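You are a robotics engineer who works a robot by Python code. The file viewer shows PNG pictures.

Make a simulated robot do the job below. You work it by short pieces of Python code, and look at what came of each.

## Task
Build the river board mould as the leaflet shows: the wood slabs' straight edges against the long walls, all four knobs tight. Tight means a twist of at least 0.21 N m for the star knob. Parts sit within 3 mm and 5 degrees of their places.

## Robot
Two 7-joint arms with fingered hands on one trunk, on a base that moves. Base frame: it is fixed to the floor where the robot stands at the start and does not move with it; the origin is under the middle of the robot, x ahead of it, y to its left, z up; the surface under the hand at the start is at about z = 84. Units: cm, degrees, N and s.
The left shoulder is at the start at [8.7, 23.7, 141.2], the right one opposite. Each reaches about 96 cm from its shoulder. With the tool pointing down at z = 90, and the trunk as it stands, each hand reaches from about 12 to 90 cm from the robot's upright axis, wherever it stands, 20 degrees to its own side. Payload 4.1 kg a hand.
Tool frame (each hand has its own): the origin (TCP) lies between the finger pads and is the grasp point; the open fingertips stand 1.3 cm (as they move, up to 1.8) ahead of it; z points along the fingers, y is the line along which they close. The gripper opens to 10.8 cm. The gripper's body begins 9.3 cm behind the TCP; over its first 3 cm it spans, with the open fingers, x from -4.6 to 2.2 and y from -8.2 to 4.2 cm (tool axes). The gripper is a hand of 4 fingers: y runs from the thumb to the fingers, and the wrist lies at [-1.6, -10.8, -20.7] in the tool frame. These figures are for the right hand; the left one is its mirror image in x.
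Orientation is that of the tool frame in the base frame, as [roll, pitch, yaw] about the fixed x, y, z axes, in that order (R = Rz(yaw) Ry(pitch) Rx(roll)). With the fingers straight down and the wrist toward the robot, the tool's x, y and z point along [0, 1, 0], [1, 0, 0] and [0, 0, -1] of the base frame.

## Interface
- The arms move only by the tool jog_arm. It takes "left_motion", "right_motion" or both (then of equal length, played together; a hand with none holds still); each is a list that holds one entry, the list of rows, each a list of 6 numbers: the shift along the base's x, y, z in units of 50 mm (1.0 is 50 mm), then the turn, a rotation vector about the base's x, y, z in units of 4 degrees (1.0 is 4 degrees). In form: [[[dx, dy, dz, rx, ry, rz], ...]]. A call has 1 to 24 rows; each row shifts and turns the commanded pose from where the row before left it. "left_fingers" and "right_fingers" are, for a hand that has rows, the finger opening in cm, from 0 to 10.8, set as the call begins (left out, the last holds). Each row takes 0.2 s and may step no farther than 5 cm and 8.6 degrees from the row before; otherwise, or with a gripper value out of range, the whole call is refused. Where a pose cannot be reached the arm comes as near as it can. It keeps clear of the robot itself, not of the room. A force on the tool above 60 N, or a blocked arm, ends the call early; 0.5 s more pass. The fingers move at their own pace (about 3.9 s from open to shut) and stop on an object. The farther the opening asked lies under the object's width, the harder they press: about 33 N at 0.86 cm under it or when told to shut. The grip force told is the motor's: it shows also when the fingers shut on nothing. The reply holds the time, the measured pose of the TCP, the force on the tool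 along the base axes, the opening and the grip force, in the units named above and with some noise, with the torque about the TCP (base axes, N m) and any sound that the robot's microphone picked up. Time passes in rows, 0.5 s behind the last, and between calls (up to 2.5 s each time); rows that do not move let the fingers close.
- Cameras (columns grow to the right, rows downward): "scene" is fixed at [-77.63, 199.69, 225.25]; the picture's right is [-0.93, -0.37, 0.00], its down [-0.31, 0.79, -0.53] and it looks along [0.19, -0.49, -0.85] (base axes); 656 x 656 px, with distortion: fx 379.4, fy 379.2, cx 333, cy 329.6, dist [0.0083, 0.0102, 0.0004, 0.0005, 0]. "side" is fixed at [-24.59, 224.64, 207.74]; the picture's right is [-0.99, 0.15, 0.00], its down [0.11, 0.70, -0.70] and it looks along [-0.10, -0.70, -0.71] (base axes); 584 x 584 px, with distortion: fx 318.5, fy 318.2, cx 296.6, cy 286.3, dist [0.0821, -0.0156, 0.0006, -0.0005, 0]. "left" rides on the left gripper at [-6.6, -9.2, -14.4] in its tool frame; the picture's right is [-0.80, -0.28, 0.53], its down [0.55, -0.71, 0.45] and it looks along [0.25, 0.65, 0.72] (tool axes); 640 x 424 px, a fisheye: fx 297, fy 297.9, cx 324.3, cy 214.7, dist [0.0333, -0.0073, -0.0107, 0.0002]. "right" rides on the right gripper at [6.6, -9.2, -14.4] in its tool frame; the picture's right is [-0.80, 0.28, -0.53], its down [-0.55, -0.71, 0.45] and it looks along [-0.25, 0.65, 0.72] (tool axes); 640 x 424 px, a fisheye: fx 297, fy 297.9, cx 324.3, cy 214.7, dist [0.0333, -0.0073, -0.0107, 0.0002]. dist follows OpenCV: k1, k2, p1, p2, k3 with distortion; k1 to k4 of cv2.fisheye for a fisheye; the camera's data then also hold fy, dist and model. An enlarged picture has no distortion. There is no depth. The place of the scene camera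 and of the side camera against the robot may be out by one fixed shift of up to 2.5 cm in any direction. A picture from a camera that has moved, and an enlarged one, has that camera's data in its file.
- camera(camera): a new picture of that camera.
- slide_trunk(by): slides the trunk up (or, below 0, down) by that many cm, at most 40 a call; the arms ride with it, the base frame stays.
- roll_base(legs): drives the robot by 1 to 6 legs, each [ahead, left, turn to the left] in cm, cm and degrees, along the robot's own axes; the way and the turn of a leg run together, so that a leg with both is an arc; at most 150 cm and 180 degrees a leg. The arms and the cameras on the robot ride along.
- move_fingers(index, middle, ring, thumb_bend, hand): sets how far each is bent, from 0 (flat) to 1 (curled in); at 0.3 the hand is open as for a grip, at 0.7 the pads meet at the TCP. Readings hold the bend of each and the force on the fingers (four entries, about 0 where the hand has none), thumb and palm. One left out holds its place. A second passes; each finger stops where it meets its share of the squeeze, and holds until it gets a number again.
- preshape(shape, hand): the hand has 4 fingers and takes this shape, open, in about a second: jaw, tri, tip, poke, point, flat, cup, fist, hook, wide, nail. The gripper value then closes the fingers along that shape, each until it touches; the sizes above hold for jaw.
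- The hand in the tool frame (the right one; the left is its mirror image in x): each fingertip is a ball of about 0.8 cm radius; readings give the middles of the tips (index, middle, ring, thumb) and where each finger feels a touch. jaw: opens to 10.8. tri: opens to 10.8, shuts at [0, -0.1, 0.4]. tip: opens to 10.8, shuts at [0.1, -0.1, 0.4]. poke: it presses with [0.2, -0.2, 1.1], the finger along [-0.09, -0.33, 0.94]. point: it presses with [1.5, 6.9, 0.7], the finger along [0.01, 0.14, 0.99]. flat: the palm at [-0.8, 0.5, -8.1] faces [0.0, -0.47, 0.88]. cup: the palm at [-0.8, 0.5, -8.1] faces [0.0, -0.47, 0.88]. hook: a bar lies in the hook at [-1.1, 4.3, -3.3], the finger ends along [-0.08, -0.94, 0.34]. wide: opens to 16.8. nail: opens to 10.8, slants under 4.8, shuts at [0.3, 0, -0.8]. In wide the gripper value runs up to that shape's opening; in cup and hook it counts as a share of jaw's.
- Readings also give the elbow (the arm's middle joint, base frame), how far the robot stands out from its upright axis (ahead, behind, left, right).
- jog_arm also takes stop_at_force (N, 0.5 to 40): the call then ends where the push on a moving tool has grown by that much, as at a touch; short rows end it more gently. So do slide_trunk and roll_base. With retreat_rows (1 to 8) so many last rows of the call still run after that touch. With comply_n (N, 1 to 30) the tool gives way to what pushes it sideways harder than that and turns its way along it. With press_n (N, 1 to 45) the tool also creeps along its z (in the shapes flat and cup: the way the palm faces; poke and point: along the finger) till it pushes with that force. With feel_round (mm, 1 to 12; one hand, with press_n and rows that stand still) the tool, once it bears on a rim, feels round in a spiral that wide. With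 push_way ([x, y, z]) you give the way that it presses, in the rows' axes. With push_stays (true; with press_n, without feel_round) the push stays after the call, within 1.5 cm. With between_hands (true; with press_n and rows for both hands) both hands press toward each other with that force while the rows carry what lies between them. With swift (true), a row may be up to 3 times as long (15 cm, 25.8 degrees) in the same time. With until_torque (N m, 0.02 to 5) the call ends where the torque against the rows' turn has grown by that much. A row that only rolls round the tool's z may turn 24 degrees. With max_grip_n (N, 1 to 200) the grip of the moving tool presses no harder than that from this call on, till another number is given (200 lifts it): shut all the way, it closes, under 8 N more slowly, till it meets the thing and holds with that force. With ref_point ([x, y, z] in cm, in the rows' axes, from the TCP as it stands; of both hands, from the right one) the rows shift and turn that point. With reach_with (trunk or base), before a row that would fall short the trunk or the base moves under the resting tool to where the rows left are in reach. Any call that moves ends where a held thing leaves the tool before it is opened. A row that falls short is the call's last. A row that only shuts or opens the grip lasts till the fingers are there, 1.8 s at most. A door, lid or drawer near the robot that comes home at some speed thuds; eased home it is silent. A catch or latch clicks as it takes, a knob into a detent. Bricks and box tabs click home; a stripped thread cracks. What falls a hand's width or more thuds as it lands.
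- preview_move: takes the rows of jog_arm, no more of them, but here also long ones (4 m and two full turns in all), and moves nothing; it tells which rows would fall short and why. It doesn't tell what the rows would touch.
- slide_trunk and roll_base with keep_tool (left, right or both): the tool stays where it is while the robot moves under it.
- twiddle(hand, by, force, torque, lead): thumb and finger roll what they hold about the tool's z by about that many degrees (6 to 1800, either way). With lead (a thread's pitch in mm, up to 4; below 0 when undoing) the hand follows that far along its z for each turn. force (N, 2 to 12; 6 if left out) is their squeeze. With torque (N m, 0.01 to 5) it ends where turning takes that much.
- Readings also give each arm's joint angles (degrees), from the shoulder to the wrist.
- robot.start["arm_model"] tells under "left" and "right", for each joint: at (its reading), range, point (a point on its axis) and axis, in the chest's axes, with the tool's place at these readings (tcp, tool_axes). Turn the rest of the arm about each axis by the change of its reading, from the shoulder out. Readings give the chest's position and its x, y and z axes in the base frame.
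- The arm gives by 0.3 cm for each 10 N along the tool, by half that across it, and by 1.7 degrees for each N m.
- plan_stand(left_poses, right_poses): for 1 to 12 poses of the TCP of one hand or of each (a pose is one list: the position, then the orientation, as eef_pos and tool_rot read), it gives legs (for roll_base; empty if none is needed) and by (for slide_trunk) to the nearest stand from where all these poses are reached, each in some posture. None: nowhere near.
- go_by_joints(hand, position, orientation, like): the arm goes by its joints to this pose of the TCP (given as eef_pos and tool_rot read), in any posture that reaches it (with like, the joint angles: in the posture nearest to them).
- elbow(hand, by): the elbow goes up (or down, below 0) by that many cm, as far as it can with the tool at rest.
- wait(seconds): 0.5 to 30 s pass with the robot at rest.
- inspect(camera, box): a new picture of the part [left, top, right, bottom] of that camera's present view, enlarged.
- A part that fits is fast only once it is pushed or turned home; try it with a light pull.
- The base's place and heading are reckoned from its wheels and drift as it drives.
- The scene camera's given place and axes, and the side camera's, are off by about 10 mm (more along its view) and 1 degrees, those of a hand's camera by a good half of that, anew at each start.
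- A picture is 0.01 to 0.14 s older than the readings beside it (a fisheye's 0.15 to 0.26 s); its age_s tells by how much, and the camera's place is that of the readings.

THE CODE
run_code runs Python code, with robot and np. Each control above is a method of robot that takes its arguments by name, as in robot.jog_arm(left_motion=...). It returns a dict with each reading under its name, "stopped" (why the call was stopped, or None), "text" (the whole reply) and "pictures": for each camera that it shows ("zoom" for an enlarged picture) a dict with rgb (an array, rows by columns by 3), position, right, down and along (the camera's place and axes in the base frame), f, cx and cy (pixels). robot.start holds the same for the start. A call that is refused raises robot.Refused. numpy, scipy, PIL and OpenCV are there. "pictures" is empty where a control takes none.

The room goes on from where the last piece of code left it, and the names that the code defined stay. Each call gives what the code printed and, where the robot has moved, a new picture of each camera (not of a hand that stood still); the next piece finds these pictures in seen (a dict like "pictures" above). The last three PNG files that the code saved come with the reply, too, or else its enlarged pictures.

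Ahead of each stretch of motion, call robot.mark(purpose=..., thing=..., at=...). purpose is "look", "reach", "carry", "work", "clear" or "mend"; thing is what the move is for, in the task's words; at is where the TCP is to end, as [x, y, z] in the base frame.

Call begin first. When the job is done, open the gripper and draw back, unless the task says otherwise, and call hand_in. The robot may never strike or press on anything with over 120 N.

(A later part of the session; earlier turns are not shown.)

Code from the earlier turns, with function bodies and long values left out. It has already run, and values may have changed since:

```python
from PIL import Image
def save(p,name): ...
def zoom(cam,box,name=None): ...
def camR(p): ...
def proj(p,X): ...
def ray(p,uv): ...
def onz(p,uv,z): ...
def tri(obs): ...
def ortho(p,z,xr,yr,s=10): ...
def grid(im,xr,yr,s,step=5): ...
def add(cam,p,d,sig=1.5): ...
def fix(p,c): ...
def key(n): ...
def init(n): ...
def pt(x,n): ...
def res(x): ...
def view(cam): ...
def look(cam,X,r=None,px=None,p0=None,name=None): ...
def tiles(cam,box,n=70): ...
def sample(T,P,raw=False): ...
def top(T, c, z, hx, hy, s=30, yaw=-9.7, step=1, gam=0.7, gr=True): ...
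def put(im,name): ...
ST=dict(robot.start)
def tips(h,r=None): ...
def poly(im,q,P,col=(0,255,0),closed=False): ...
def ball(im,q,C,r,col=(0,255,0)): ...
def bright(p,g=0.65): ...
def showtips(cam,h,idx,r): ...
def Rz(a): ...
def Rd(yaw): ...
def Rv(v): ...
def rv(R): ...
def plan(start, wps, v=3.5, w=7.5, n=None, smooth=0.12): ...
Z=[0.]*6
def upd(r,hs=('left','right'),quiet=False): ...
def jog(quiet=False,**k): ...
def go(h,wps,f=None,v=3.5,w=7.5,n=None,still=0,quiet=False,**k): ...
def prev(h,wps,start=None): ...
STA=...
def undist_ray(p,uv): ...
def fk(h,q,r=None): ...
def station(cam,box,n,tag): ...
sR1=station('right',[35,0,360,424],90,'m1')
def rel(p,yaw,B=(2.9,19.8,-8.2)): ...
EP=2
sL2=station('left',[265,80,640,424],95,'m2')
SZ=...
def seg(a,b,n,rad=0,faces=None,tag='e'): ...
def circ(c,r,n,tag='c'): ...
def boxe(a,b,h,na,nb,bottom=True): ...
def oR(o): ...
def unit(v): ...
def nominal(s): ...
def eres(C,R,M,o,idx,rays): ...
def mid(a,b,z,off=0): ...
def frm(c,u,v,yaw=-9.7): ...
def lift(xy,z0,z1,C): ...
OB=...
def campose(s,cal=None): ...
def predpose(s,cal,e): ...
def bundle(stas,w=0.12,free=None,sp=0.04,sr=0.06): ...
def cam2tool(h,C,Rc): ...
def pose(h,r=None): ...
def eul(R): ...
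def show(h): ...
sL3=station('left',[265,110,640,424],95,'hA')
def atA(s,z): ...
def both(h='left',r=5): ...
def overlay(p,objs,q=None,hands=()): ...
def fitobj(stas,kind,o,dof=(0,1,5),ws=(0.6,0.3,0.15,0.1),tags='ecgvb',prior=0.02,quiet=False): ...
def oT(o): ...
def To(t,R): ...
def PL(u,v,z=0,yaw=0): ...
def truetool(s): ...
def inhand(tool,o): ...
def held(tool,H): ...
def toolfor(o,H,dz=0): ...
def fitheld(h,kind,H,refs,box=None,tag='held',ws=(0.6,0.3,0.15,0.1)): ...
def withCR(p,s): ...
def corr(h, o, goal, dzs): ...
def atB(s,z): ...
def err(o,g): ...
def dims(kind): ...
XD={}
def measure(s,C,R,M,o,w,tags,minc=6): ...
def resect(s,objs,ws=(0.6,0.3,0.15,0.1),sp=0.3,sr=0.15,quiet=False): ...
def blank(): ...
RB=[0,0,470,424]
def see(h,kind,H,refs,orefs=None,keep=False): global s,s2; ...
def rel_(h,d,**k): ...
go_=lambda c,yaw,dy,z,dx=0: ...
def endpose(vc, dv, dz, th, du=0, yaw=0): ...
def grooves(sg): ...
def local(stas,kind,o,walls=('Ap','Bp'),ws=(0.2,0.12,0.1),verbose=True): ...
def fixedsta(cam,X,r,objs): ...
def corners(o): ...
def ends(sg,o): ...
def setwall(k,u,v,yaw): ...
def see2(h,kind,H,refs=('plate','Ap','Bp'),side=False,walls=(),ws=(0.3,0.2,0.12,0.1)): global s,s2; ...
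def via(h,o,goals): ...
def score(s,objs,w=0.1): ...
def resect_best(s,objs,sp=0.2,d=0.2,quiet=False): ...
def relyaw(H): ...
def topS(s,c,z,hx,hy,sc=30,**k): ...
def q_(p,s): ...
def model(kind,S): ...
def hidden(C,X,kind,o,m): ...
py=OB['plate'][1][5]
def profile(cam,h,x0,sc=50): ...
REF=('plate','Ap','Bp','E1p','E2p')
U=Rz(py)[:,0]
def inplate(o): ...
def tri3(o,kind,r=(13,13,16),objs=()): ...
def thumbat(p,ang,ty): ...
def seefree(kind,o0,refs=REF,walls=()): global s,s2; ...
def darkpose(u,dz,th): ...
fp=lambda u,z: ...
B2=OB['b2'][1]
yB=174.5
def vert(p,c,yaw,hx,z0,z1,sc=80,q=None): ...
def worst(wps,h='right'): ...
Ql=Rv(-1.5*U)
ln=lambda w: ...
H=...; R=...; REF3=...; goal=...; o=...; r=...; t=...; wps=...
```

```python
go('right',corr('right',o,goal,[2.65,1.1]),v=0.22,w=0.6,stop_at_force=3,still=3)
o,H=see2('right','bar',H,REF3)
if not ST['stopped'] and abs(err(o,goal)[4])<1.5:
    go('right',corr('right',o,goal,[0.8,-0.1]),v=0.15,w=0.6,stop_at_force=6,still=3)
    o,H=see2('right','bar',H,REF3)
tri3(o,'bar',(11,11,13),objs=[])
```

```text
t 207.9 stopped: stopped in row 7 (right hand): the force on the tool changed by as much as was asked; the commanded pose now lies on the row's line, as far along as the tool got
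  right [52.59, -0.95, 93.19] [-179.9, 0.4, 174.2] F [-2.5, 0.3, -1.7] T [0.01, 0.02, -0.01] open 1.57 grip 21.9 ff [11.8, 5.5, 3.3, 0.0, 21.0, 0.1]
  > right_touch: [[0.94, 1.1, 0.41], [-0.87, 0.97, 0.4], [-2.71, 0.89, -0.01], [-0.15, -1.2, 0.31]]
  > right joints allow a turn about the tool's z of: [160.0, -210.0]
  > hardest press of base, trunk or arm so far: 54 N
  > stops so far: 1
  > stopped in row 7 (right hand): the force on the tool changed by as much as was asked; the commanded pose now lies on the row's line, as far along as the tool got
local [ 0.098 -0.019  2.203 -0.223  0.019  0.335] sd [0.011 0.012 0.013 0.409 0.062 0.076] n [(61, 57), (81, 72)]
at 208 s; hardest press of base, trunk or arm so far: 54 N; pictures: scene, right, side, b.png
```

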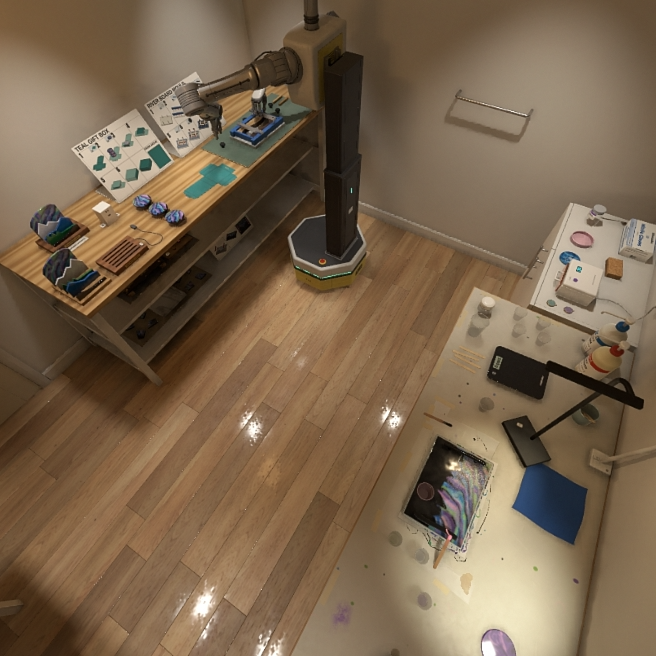

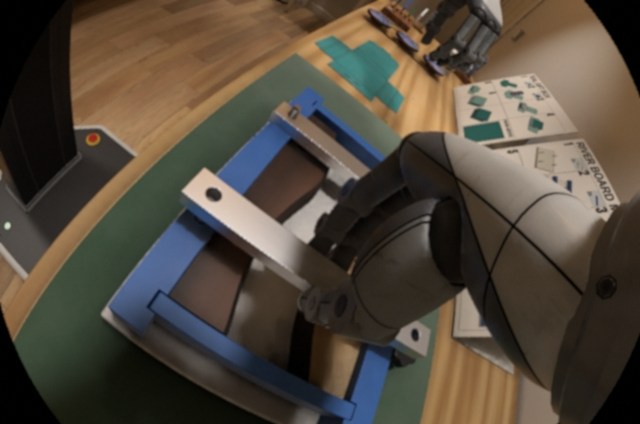

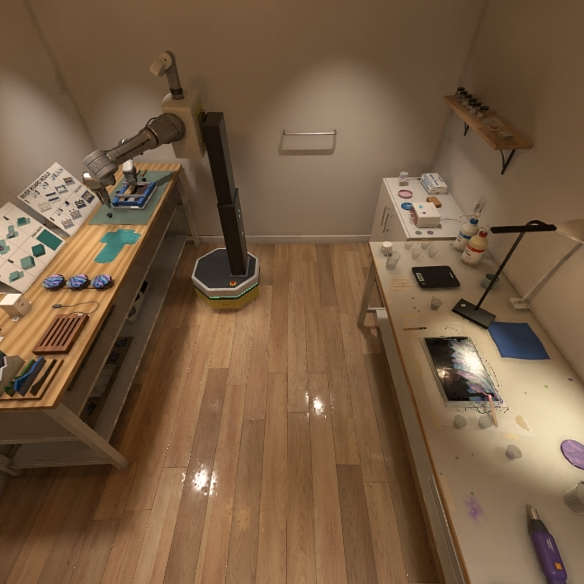

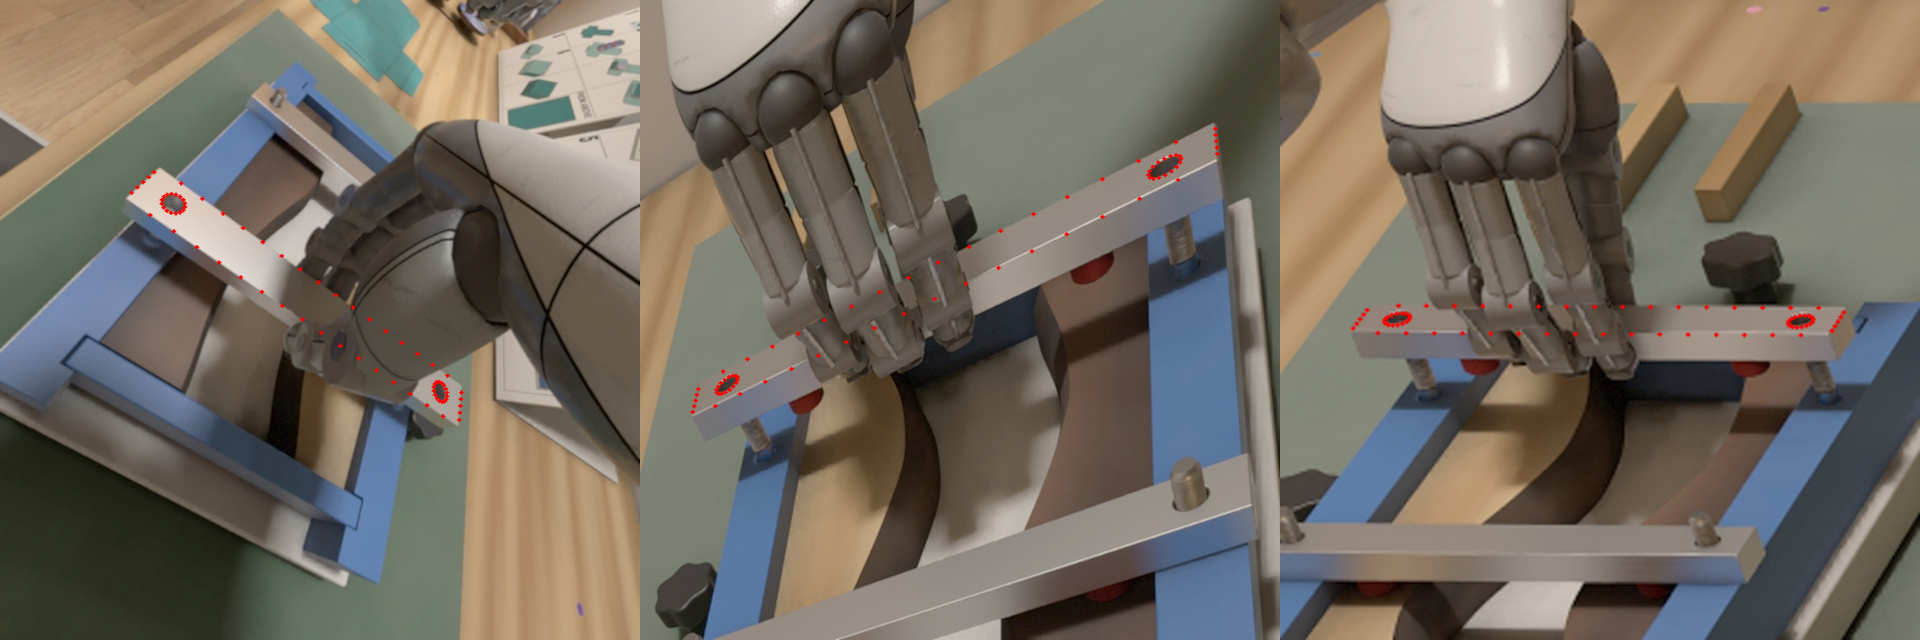

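```python
go('right',corr('right',o,goal,[2.05,0.8]),v=0.22,w=0.6,stop_at_force=6,still=3)
o,H=see2('right','bar',H,REF3)
if not ST['stopped'] and abs(err(o,goal)[4])<1.5:
    go('right',corr('right',o,goal,[0.62,-0.1]),v=0.13,w=0.6,stop_at_force=6,still=3)
    o,H=see2('right','bar',H,REF3)
tri3(o,'bar',(11,11,13),objs=[])
KN={'K1':[65.7,26.3],'K2':[65.7,-0.9],'K3':[59.35,-22.88],'K4':[52.07,-19.17]}
put(np.hstack([topS(q,KN[k],86.92,3,3,70) for k,q in(('K1',STA[0]),('K2',sL3),('K3',sR1),('K4',sR1))]),'a.png')
```

```text
t 210.7 stopped: None
  right [52.61, -0.95, 91.85] [-180.0, 0.3, 173.7] F [-2.1, 1.4, -1.4] T [0.01, -0.03, 0.02] open 1.59 grip 21.8 ff [12.0, 5.5, 3.6, 0.0, 20.6, 0.0]
  > left_mean force: [-0.21, 0.06, 0.18]
  > right_mean force: [-1.36, 0.56, -1.22]
  > right_touch: [[0.86, 1.15, 0.38], [-0.88, 1.01, 0.43], [-2.73, 0.89, 0.01], [-0.08, -1.21, 0.29]]
  > right joints allow a turn about the tool's z of: [160.0, -210.0]
  > hardest press of base, trunk or arm so far: 54 N
  > stops so far: 1
local [ 0.09   0.035  0.933 -0.355 -0.092 -0.106] sd [0.01  0.01  0.008 0.389 0.058 0.071] n [(62, 53), (81, 70)]
t 213.8 stopped: None
  right [52.54, -0.79, 90.97] [179.5, 0.1, 173.6] F [-1.0, 0.0, 3.7] T [-0.05, -0.01, -0.05] open 1.54 grip 20.4 ff [11.1, 4.7, 3.1, 0.0, 19.6, 0.1]
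  > left_mean force: [0.05, 0.19, -0.27]
  > right_mean force: [-0.76, -0.33, 4.05]
  > right_touch: [[0.98, 1.17, 0.36], [-0.88, 0.9, 0.4], [-2.66, 0.79, -0.01], [-0.09, -1.14, 0.25]]
  > right joints allow a turn about the tool's z of: [160.0, -210.0]
  > hardest press of base, trunk or arm so far: 54 N
  > stops so far: 1
local [ 0.008  0.009  0.034 -0.796  0.022  0.013] sd [0.01  0.01  0.008 0.401 0.061 0.08 ] n [(57, 54), (78, 70)]
at 214 s; hardest press of base, trunk or arm so far: 54 N; pictures: scene, right, side, b.png, a.png
```

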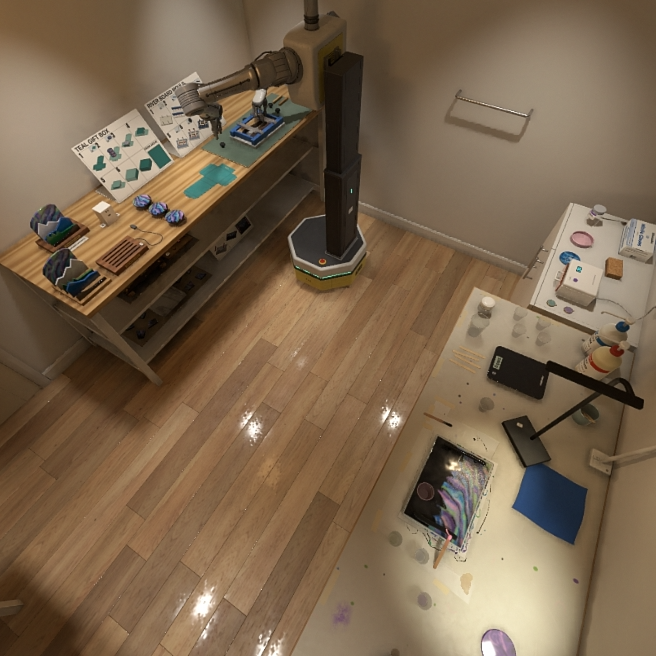

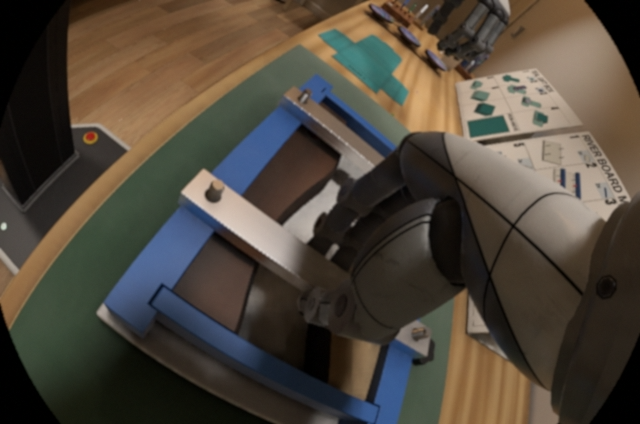

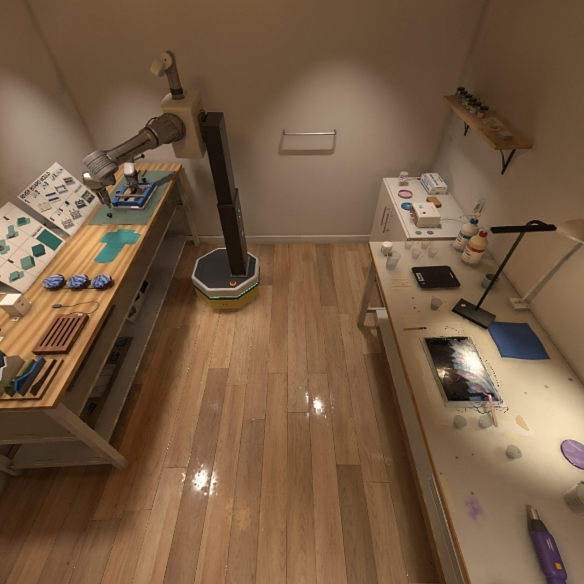

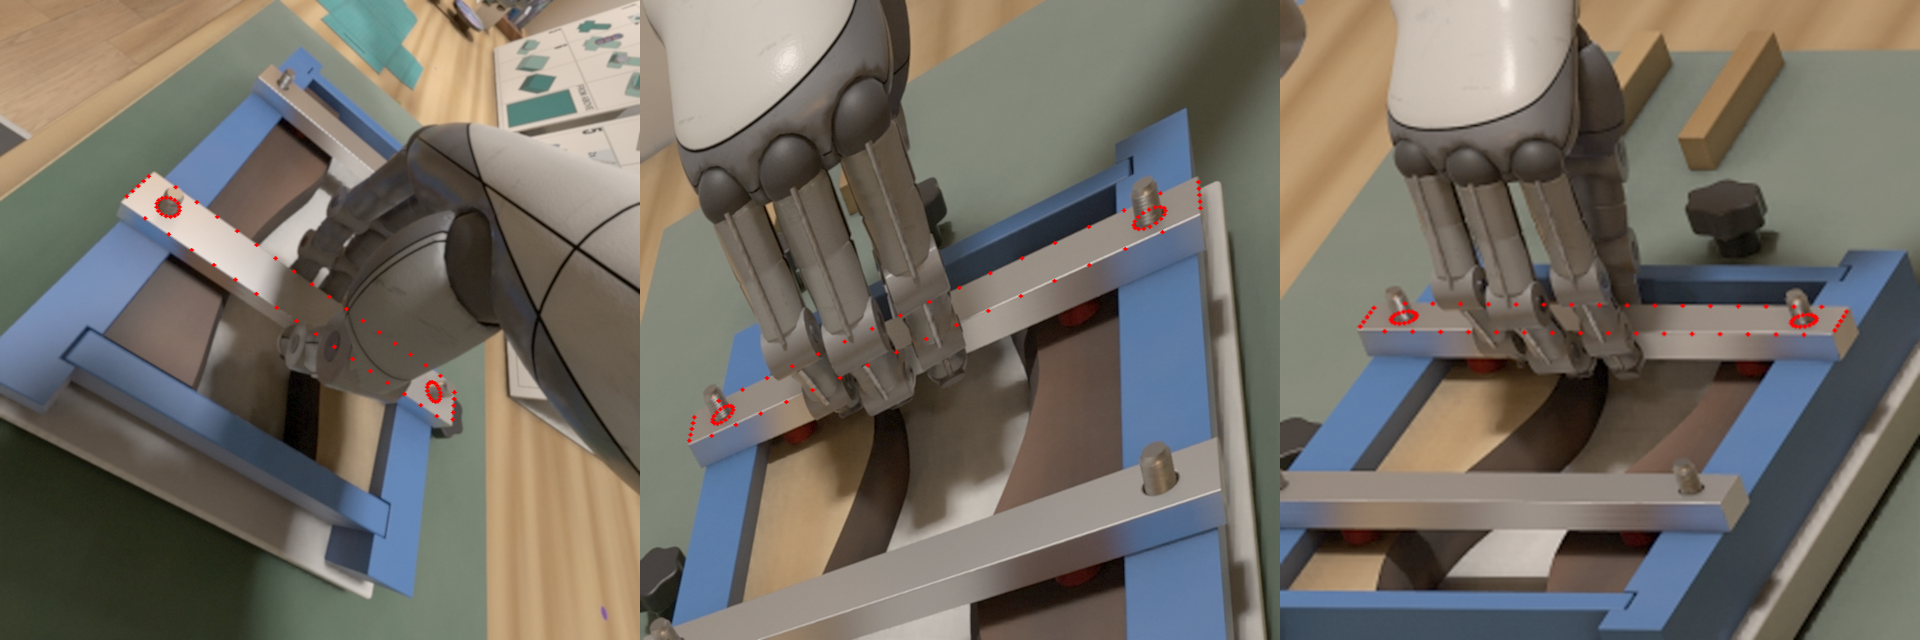

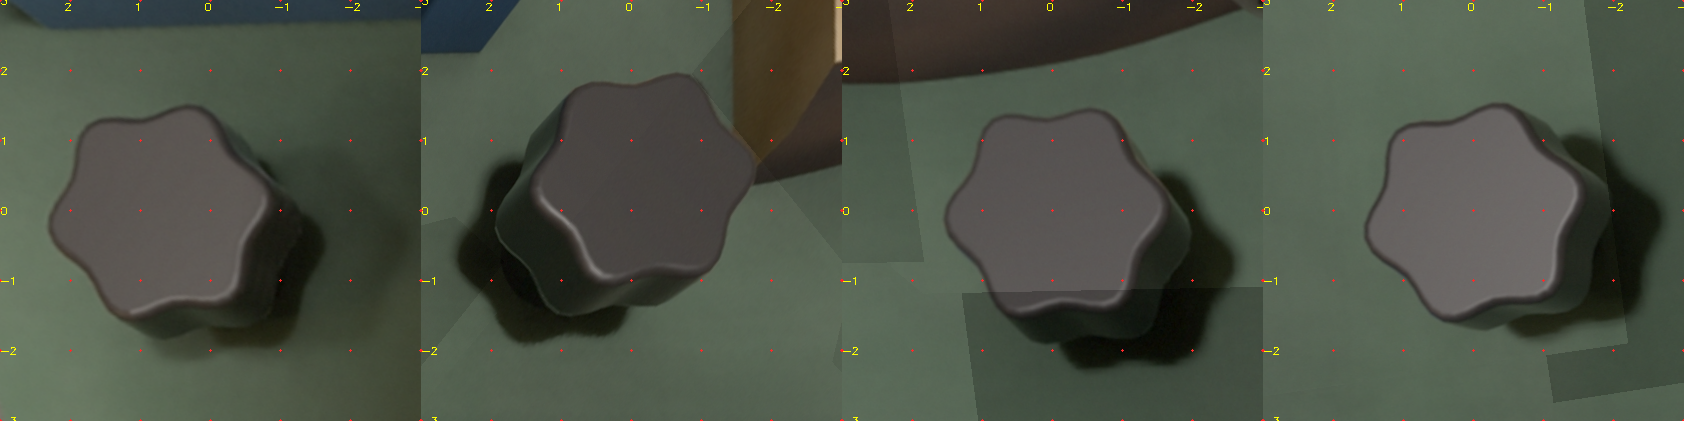

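```python
OB['b2p']=('bar',np.r_[o[:2],goal[2]+0.02,0,0,o[5]]); REF4=REF+('b1p','b2p')
model1=model
def model(kind,S):
    if kind!='knob': return model1(kind,S)
    a=np.arange(60)*2*np.pi/60; rf=lambda a:1.42-0.135*np.cos(6*a)+0.015*np.cos(12*a); P=lambda a:np.c_[rf(a)*np.cos(a),rf(a)*np.sin(a),0*a]
    T=unit(P(a+1e-3)-P(a-1e-3)); n=len(a)
    E=[(P(a)-[0,0,0.02],T,np.zeros(n),np.zeros((n,3)),['e']*n),(P(a)-[0,0,1.17],T,np.zeros(n),unit(P(a)),['b']*n)]
    E+=[seg([0,0,-2.45],[0,0,-1.75],6,rad=sg*0.8,tag='k') for sg in(1,-1)]
    c=circ([0,0,-2.39],0.78,24,'b'); E.append((c[0],c[1],c[2],unit(c[0]*[1,1,0]),c[4]))
    return [np.concatenate([e[i] for e in E]) for i in range(5)]
XD['knob']=(1.5,1.5,2.4)
KP={}
for k,q,(u,v,a) in(('K1',[STA[0],sL2],(0,0.7,8)),('K2',[sL3,STA[0]],(0.46,-0.2,7)),('K3',[sR1,STA[1],STA[0]],(-0.03,-0.05,4)),('K4',[sR1,STA[1],STA[0]],(-0.03,0,13))):
    KP[k]=fitobj(q,'knob',np.r_[frm(KN[k],u,v,py),86.92,0,0,py+a],(0,1,5),ws=(0.15,0.1),tags='e',prior=0.002)
K=KP['K4']; yK=90+K[5]
t,R=pose('right')
robot.mark(purpose='clear',thing='second clamp bar',at=(t+[0,-2,5]).tolist())
jog(right=[Z,Z]+plan((t,R),[(t+[0,0,3],R),(t+[1,-2,5],Rz(-8)@R)],v=2),right_fingers=3.3,quiet=True)
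robot.mark(purpose='reach',thing='first star knob',at=go_(K,yK,0,86.8)[0].tolist())
upd(robot.preshape(shape='tip',hand='right'),['right']); print(ST['right_fingertips'])
wps=[go_(K+[1,5,0,0,0,0],yK+15,0,95),go_(K,yK,0.2,90)]; print(worst(wps)); r=prev('right',wps)
if 'every row is in reach' in r['text'] and worst(wps).max()<63:
    go('right',wps,f=3.8,still=3); print(ST['right_fingertips'],ST['right_elbow'],ST['stands out'])
T=tips('right')[[0,3]].mean(0)-[0,0,1]
put(np.hstack([overlay(look(c,T,r),[('knob',K)],hands=['right']) for c,r in(('right',7),('left',9),('side',10))]),'b.png')
```

```text
knob [65.816 27.046 86.92   0.     0.    -0.316] n 89 in 60 sd [0.006 0.006 0.462]
knob [66.159 -1.212 86.92   0.     0.    -1.919] n 121 in 73 sd [0.006 0.006 0.459]
knob [ 59.33  -22.883  86.92    0.      0.     -5.958] n 183 in 123 sd [0.004 0.005 0.358]
knob [ 52.057 -19.146  86.92    0.      0.      4.163] n 174 in 124 sd [0.005 0.005 0.401]
t 218.4 stopped: None
  right [53.6, -2.86, 95.96] [179.5, 0.3, 165.7] F [0.1, 0.2, 0.1] T [-0.02, 0.03, 0.0] open 10.05 grip 0.1 ff [0.1, 0.0, 0.1, 0.0, 0.1, 0.1]
  > hardest press of base, trunk or arm so far: 54 N
  > stops so far: 1
[[0.01, 5.95, 0.25], [-0.92, -0.49, -4.87], [-2.8, -0.74, -5.55], [-0.68, -6.09, 0.18]]
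[[59.3 60.3 61.3 62.2 62.9 63.5 64.  64.4 64.6 64.6 64.6]
 [32.6 33.7 34.8 35.8 36.6 37.2 37.7 38.1 39.  40.  40.6]]
every row is in reach
right fingertips at the last pose, as now bent (base frame): [[58.4, -18.8, 89.7], [52.0, -20.3, 95.0], [51.7, -22.0, 95.9], [46.2, -20.4, 89.8]]
at 219 s; hardest press of base, trunk or arm so far: 54 N; pictures: scene, right, side, b.png
```

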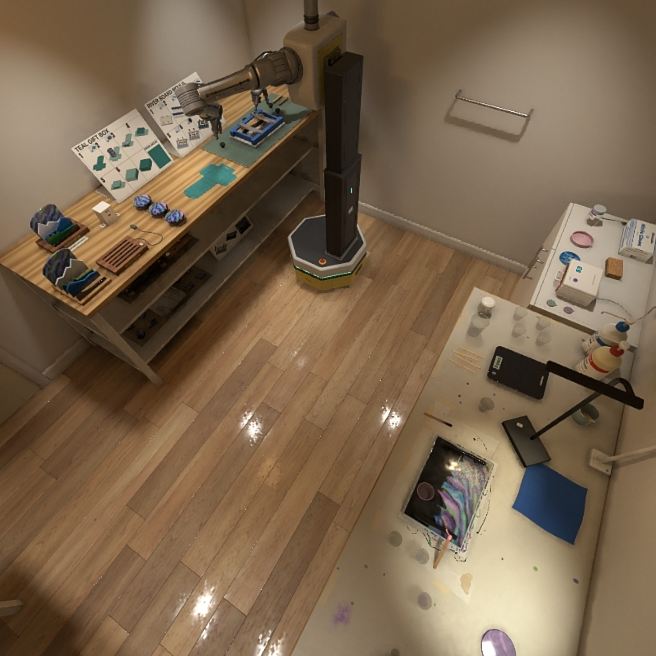

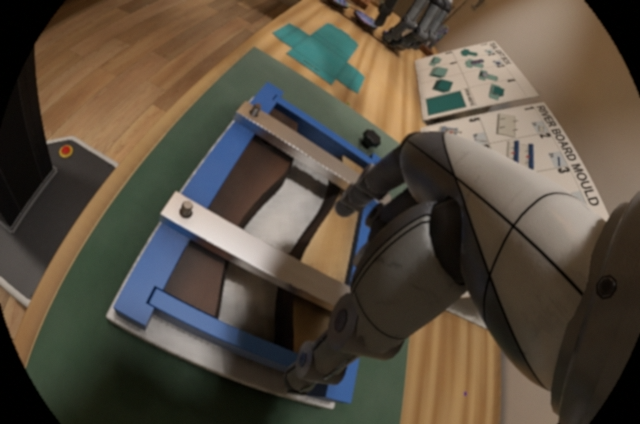

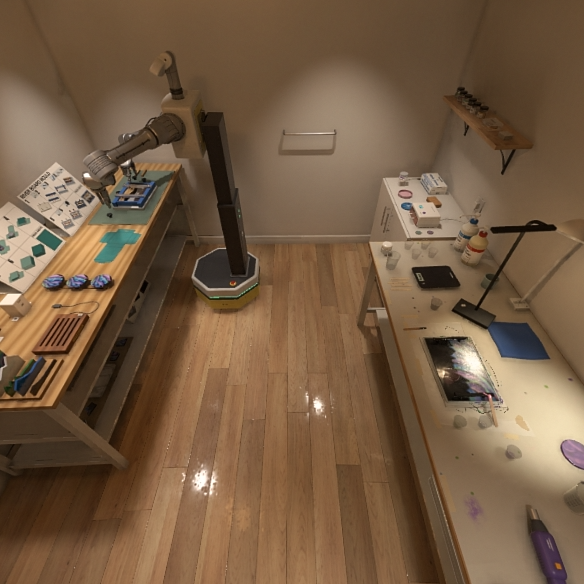

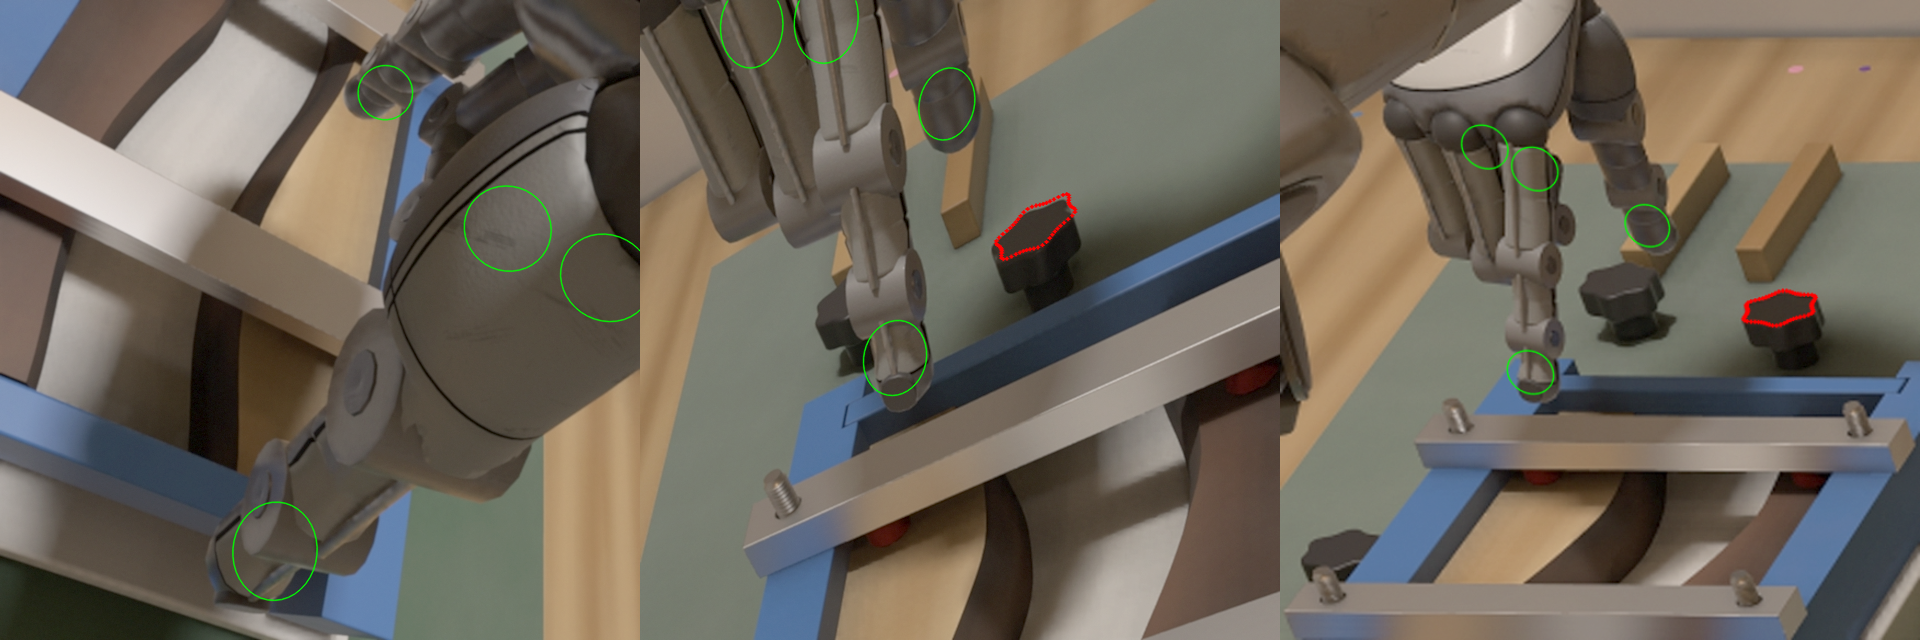

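```python
print(ST['text'])
print(robot.start['arm_model']['right'])
ims=[]
for cam in ['scene','right','left']:
    p=robot.camera(camera=cam)['pictures'][cam]
    Image.fromarray(p['rgb']).save(cam+'.png')
```

```text
t: 218.4
left_eef_pos: [59.11, 36.8, 99.66]
left_tool_rot: [-179.8, -0.1, 21.9]
left_contact_force: [0.1, -0.5, 0.9]
left_wrist_torque: [0.01, -0.02, 0.02]
left_opening: 3.66
left_grasp_force: 0.1
left_shape: jaw
left_bend: [0.56, 0.57, 0.57, 0.55]
left_finger forces: [0.1, 0.0, 0.1, 0.1, 0.0, 0.1]
left_fingertips: [[-0.9, 2.58, 0.38], [0.84, 2.55, 0.41], [2.65, 2.61, -0.02], [0.16, -2.64, 0.25]]
left_joint angles: [58.1, 73.2, -92.5, 118.8, 59.1, -21.8, 10.9]
left_elbow: [38.77, 71.0, 138.07]
right_eef_pos: [53.6, -2.86, 95.96]
right_tool_rot: [179.5, 0.3, 165.7]
right_contact_force: [0.1, 0.2, 0.1]
right_wrist_torque: [-0.02, 0.03, 0.0]
right_opening: 10.05
right_grasp_force: 0.1
right_shape: tip
right_bend: [0.31, 0.91, 0.93, 0.31]
right_finger forces: [0.1, 0.0, 0.1, 0.0, 0.1, 0.1]
right_fingertips: [[0.01, 5.95, 0.25], [-0.92, -0.49, -4.87], [-2.8, -0.74, -5.55], [-0.68, -6.09, 0.18]]
right_joint angles: [35.8, 50.8, -54.2, 109.9, 76.6, -54.1, -32.3]
right_elbow: [24.03, -33.54, 121.86]
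trunk travel left (down, up): [-91.3, 2.7]
robot x, y, heading: [2.08, 20.18, -7.7]
stands out: [60.5, 28.9, 64.2, 57.4]
chest position: [2.58, 19.73, 140.62]
chest axes: [[0.99, -0.1411, -0.0037], [0.1411, 0.99, -0.0004], [0.0037, -0.0002, 1.0]]
hardest press of base, trunk or arm so far: 54 N
stops so far: 1
{'at': [10.71, 23.79, 7.03, 124.98, 22.93, -98.07, 10.54], 'range': [[-66.0, 170.0], [-23.0, 147.0], [-147.0, 147.0], [2.0, 144.0], [-164.0, 164.0], [-115.0, 115.0], [-172.0, 172.0]], 'point': [[6.51, -16.54, 0.06], [6.92, -23.89, 0.09], [9.07, -28.46, -10.22], [17.17, -39.33, -33.56], [26.69, -38.54, -28.05], [43.09, -40.88, -11.57], [46.43, -40.88, -15.94]], 'axis': [[-0.001, -0.9553, 0.2957], [-0.982, -0.0549, -0.1809], [0.1876, -0.3985, -0.8978], [-0.1428, -0.9154, 0.3764], [0.6887, 0.1813, 0.702], [0.1454, -0.9831, 0.1112], [0.6065, -0.0002, -0.7951]], 'slides': [False, False, False, False, False, False, False], 'tcp': [54.04, -39.27, -32.2], 'tool_axes': [[0.0, 1.0, -0.0002], [1.0, 0.0, 0.0059], [0.0059, -0.0002, -1.0]]}
at 219 s; hardest press of base, trunk or arm so far: 54 N; pictures: scene.png, right.png, left.png
```

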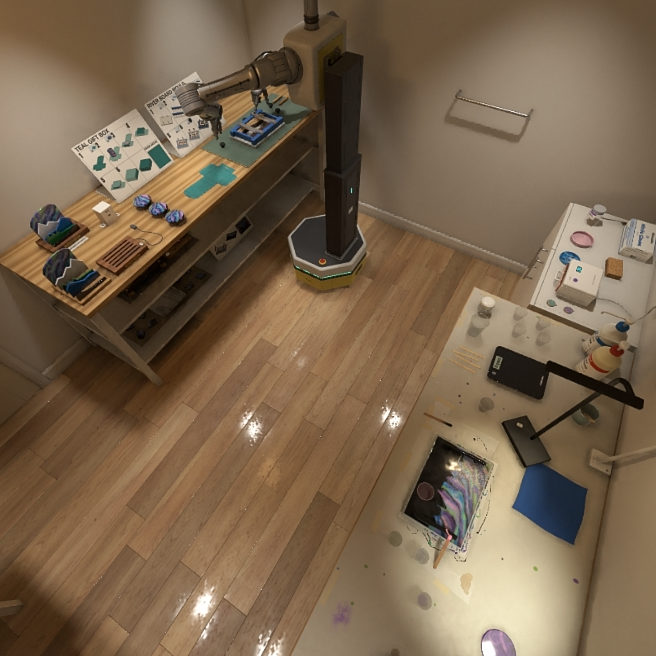

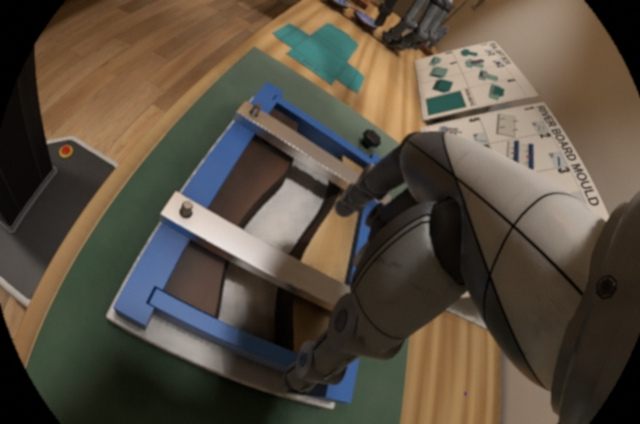

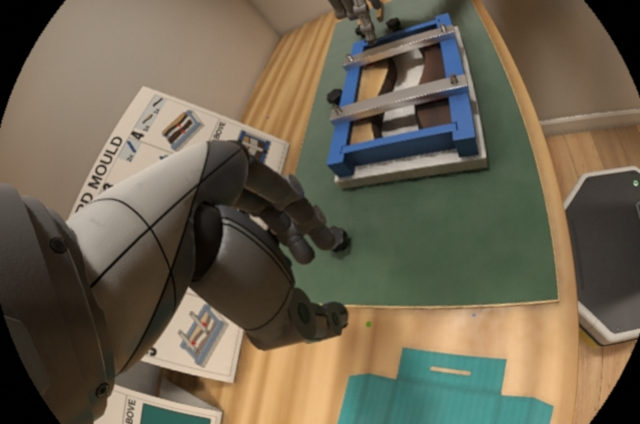

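```python
K=KP['K2']; yK=90+K[5]+60
wps=[go_(K+[-1,0,0,0,0,0],yK+2,0.1,95.6),go_(K,yK,0.1,89.8)]
print(worst(wps)); 
robot.mark(purpose='reach',thing='first star knob',at=[float(K[0]),float(K[1]),86.8])
r=go('right',wps,f=3.9,v=2.2,still=3)
print(r['text'])
p=look('right',K[:3]+[0,0,0.5],4.5); put(overlay(p,[('knob',K)],hands=['right']),'a.png')
p=look('left',K[:3]+[0,0,0.5],6); put(overlay(p,[('knob',K)],hands=['right']),'b.png')
```

```text
[[58.  56.6 54.9 53.1 51.5 50.3 49.5]
 [31.4 30.6 29.6 28.5 28.  27.8 27.8]]
t 221.5 stopped: None
  right [66.22, -1.22, 89.97] [179.9, -0.1, 148.2] F [0.4, -0.3, 0.4] T [0.02, -0.02, 0.0] open 4.0 grip 0.1 ff [0.0, 0.0, 0.1, 0.0, 0.0, 0.0]
  > left_mean force: [-0.05, 0.02, 0.46]
  > right_mean force: [0.02, -0.11, -0.05]
  > right joints allow a turn about the tool's z of: [180.0, -60.0]
  > hardest press of base, trunk or arm so far: 54 N
  > stops so far: 1
t: 221.5
left_eef_pos: [59.12, 36.84, 99.65]
left_tool_rot: [-179.9, -0.1, 21.9]
left_contact_force: [0.4, 1.1, 0.4]
left_mean force: [-0.05, 0.02, 0.46]
left_wrist_torque: [0.0, 0.01, 0.0]
left_opening: 3.66
left_grasp_force: 0.0
left_shape: jaw
left_bend: [0.56, 0.57, 0.57, 0.55]
left_finger forces: [0.1, 0.1, 0.0, 0.0, 0.0, 0.0]
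left_fingertips: [[-0.9, 2.58, 0.38], [0.84, 2.55, 0.41], [2.65, 2.61, -0.02], [0.16, -2.64, 0.25]]
left_joint angles: [58.0, 73.3, -92.5, 118.9, 59.0, -21.8, 11.0]
left_elbow: [38.76, 71.5, 138.2]
right_eef_pos: [66.22, -1.22, 89.97]
right_tool_rot: [179.9, -0.1, 148.2]
right_contact_force: [0.4, -0.3, 0.4]
right_mean force: [0.02, -0.11, -0.05]
right_wrist_torque: [0.02, -0.02, 0.0]
right_opening: 4.0
right_grasp_force: 0.1
right_shape: tip
right_bend: [0.55, 0.93, 0.95, 0.54]
right_finger forces: [0.0, 0.0, 0.1, 0.0, 0.0, 0.0]
right_fingertips: [[0.03, 2.7, 0.36], [-0.92, -0.36, -5.09], [-2.7, -0.8, -6.08], [-0.18, -2.83, 0.25]]
right_joint angles: [41.9, 34.5, -55.0, 81.7, 69.5, -48.3, -25.9]
right_elbow: [30.93, -24.74, 118.65]
right joints allow a turn about the tool's z of: [180.0, -60.0]
trunk travel left (down, up): [-91.3, 2.7]
robot x, y, heading: [2.08, 20.18, -7.7]
stands out: [72.4, 28.9, 64.3, 48.3]
chest position: [2.63, 19.77, 140.62]
chest axes: [[0.99, -0.1411, -0.0041], [0.1411, 0.99, -0.0007], [0.0041, 0.0001, 1.0]]
hardest press of base, trunk or arm so far: 54 N
stops so far: 1
at 222 s; hardest press of base, trunk or arm so far: 54 N; pictures: scene, right, side, a.png, b.png
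```

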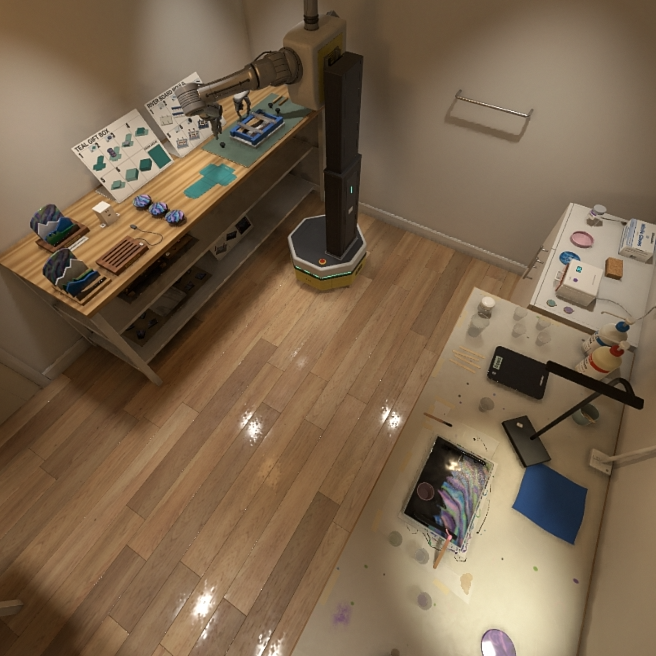

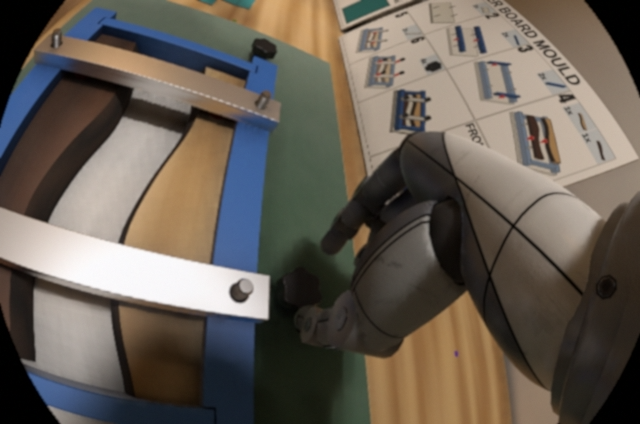

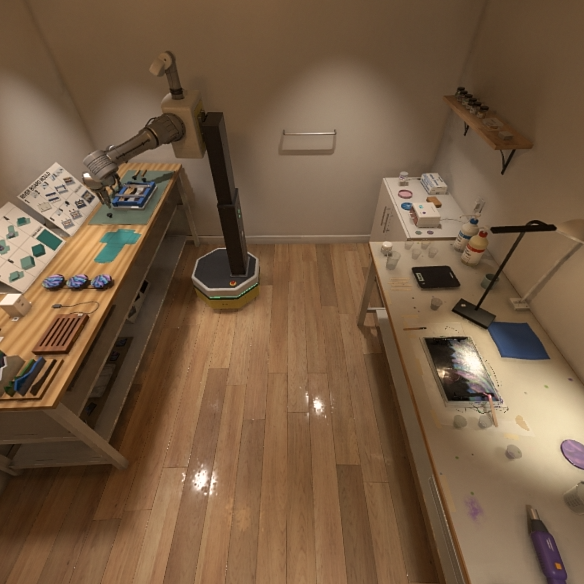

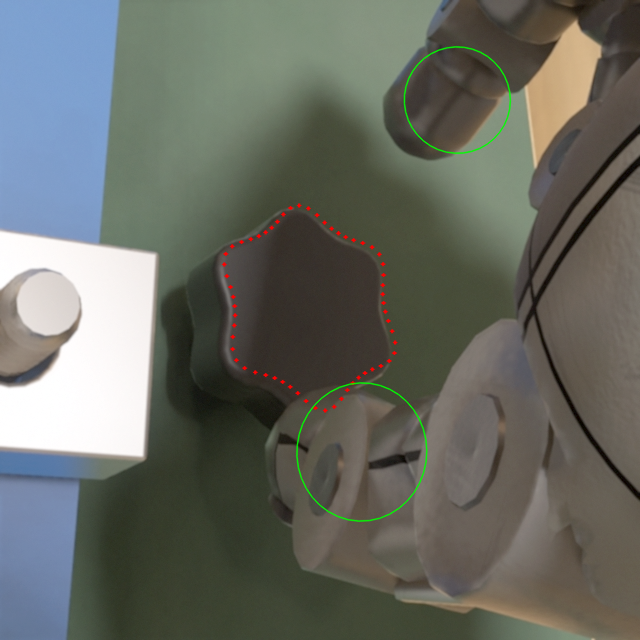

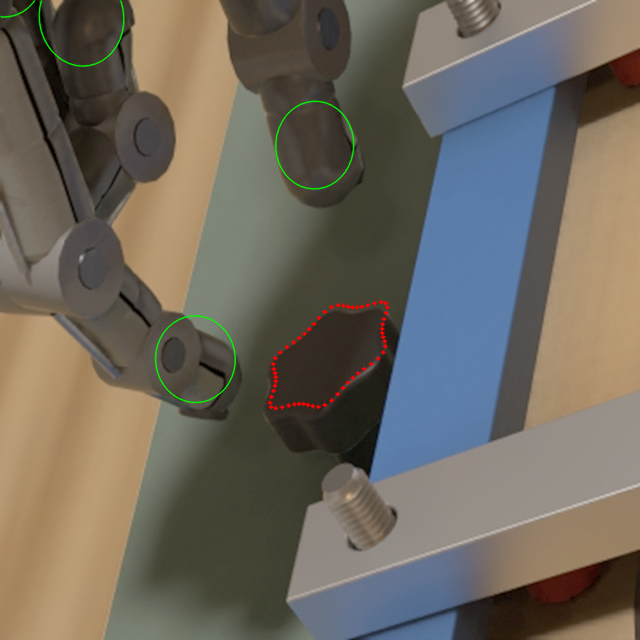

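```python
def kst(cam,X,r):
    p=look(cam,X,r); s=dict(cam=cam,T=[p],tag='k',ep=EP,st=dict(ST))
    if cam in('left','right'): s['pose']=pose(cam)
    return s
sr=kst('right',K[:3],3.5); sl=kst('left',K[:3],4)
o1=fitobj([sr],'knob',K,(0,1,5),(0.15,0.1),'eb',0.002)
o2=fitobj([sr,sl],'knob',o1,(0,1,2,5),(0.15,0.1),'eb',0.002)
put(overlay(sr['T'][0],[('knob',o2)]),'a.png');put(overlay(sl['T'][0],[('knob',o2)]),'b.png')
print(pose('right')[0])
```

```text
knob [66.013 -1.255 86.92   0.     0.    -3.989] n 57 in 44 sd [0.007 0.007 0.583]
knob [66.025 -1.25  86.903  0.     0.    -3.902] n 92 in 63 sd [0.009 0.007 0.009 0.54 ]
[66.204 -1.106 89.831]
at 222 s; hardest press of base, trunk or arm so far: 54 N; pictures: a.png, b.png
```

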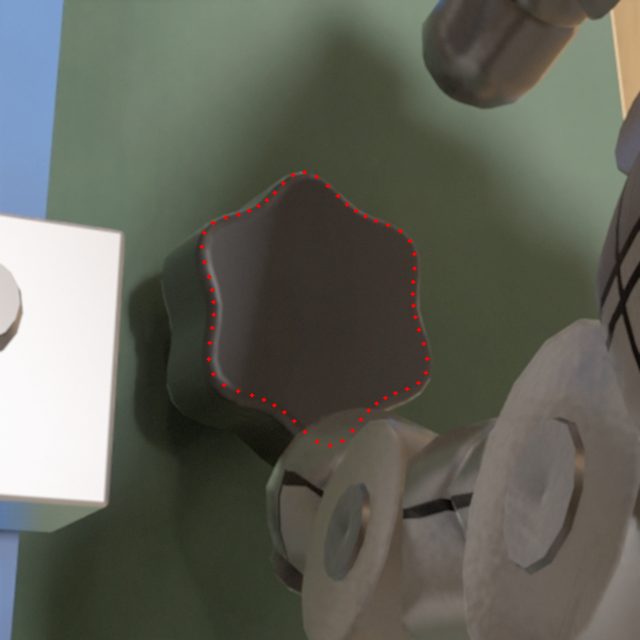

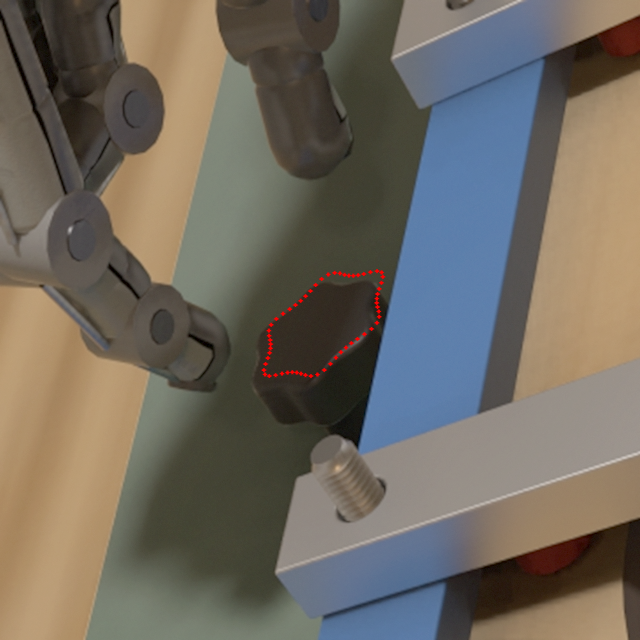

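```python
K=o1.copy(); yK=90+K[5]+60.5
r=go('right',[go_(K,yK,0.1,86.75)],v=1.2)
r=jog(right=[Z]*4,right_fingers=0,max_grip_n=9)
print(r['right_fingertips'])
sr=kst('right',K[:3],3.5); sl=kst('left',K[:3],4)
put(overlay(sr['T'][0],[('knob',K)]),'a.png');put(overlay(sl['T'][0],[('knob',K)]),'b.png')
```

```text
t 222.8 stopped: None
  right [66.25, -1.33, 86.69] [-179.7, 0.1, 146.2] F [-0.1, -0.2, -0.5] T [-0.02, 0.01, -0.03] open 4.0 grip 0.0 ff [0.1, 0.0, 0.0, 0.0, 0.0, 0.0]
  > right joints allow a turn about the tool's z of: [170.0, -50.0]
  > hardest press of base, trunk or arm so far: 54 N
  > stops so far: 1
t 224.9 stopped: None
  right [66.24, -1.34, 86.7] [-179.7, 0.2, 146.2] F [0.1, -0.5, -1.1] T [0.01, 0.01, 0.02] open 2.88 grip 9.2 ff [7.6, 0.1, 0.0, 0.1, 7.6, 0.1]
  > left_mean force: [0.15, -0.12, -0.06]
  > right_mean force: [0.0, -0.1, 0.1]
  > right_touch: [[0.01, 1.42, 0.37], -, -, [-0.1, -1.59, 0.17]]
  > right joints allow a turn about the tool's z of: [170.0, -50.0]
  > hardest press of base, trunk or arm so far: 54 N
  > stops so far: 1
[[0.01, 1.89, 0.41], [-0.9, -0.29, -6.29], [-2.65, -0.51, -7.15], [-0.12, -2.21, 0.21]]
at 225 s; hardest press of base, trunk or arm so far: 54 N; pictures: scene, right, side, a.png, b.png
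```

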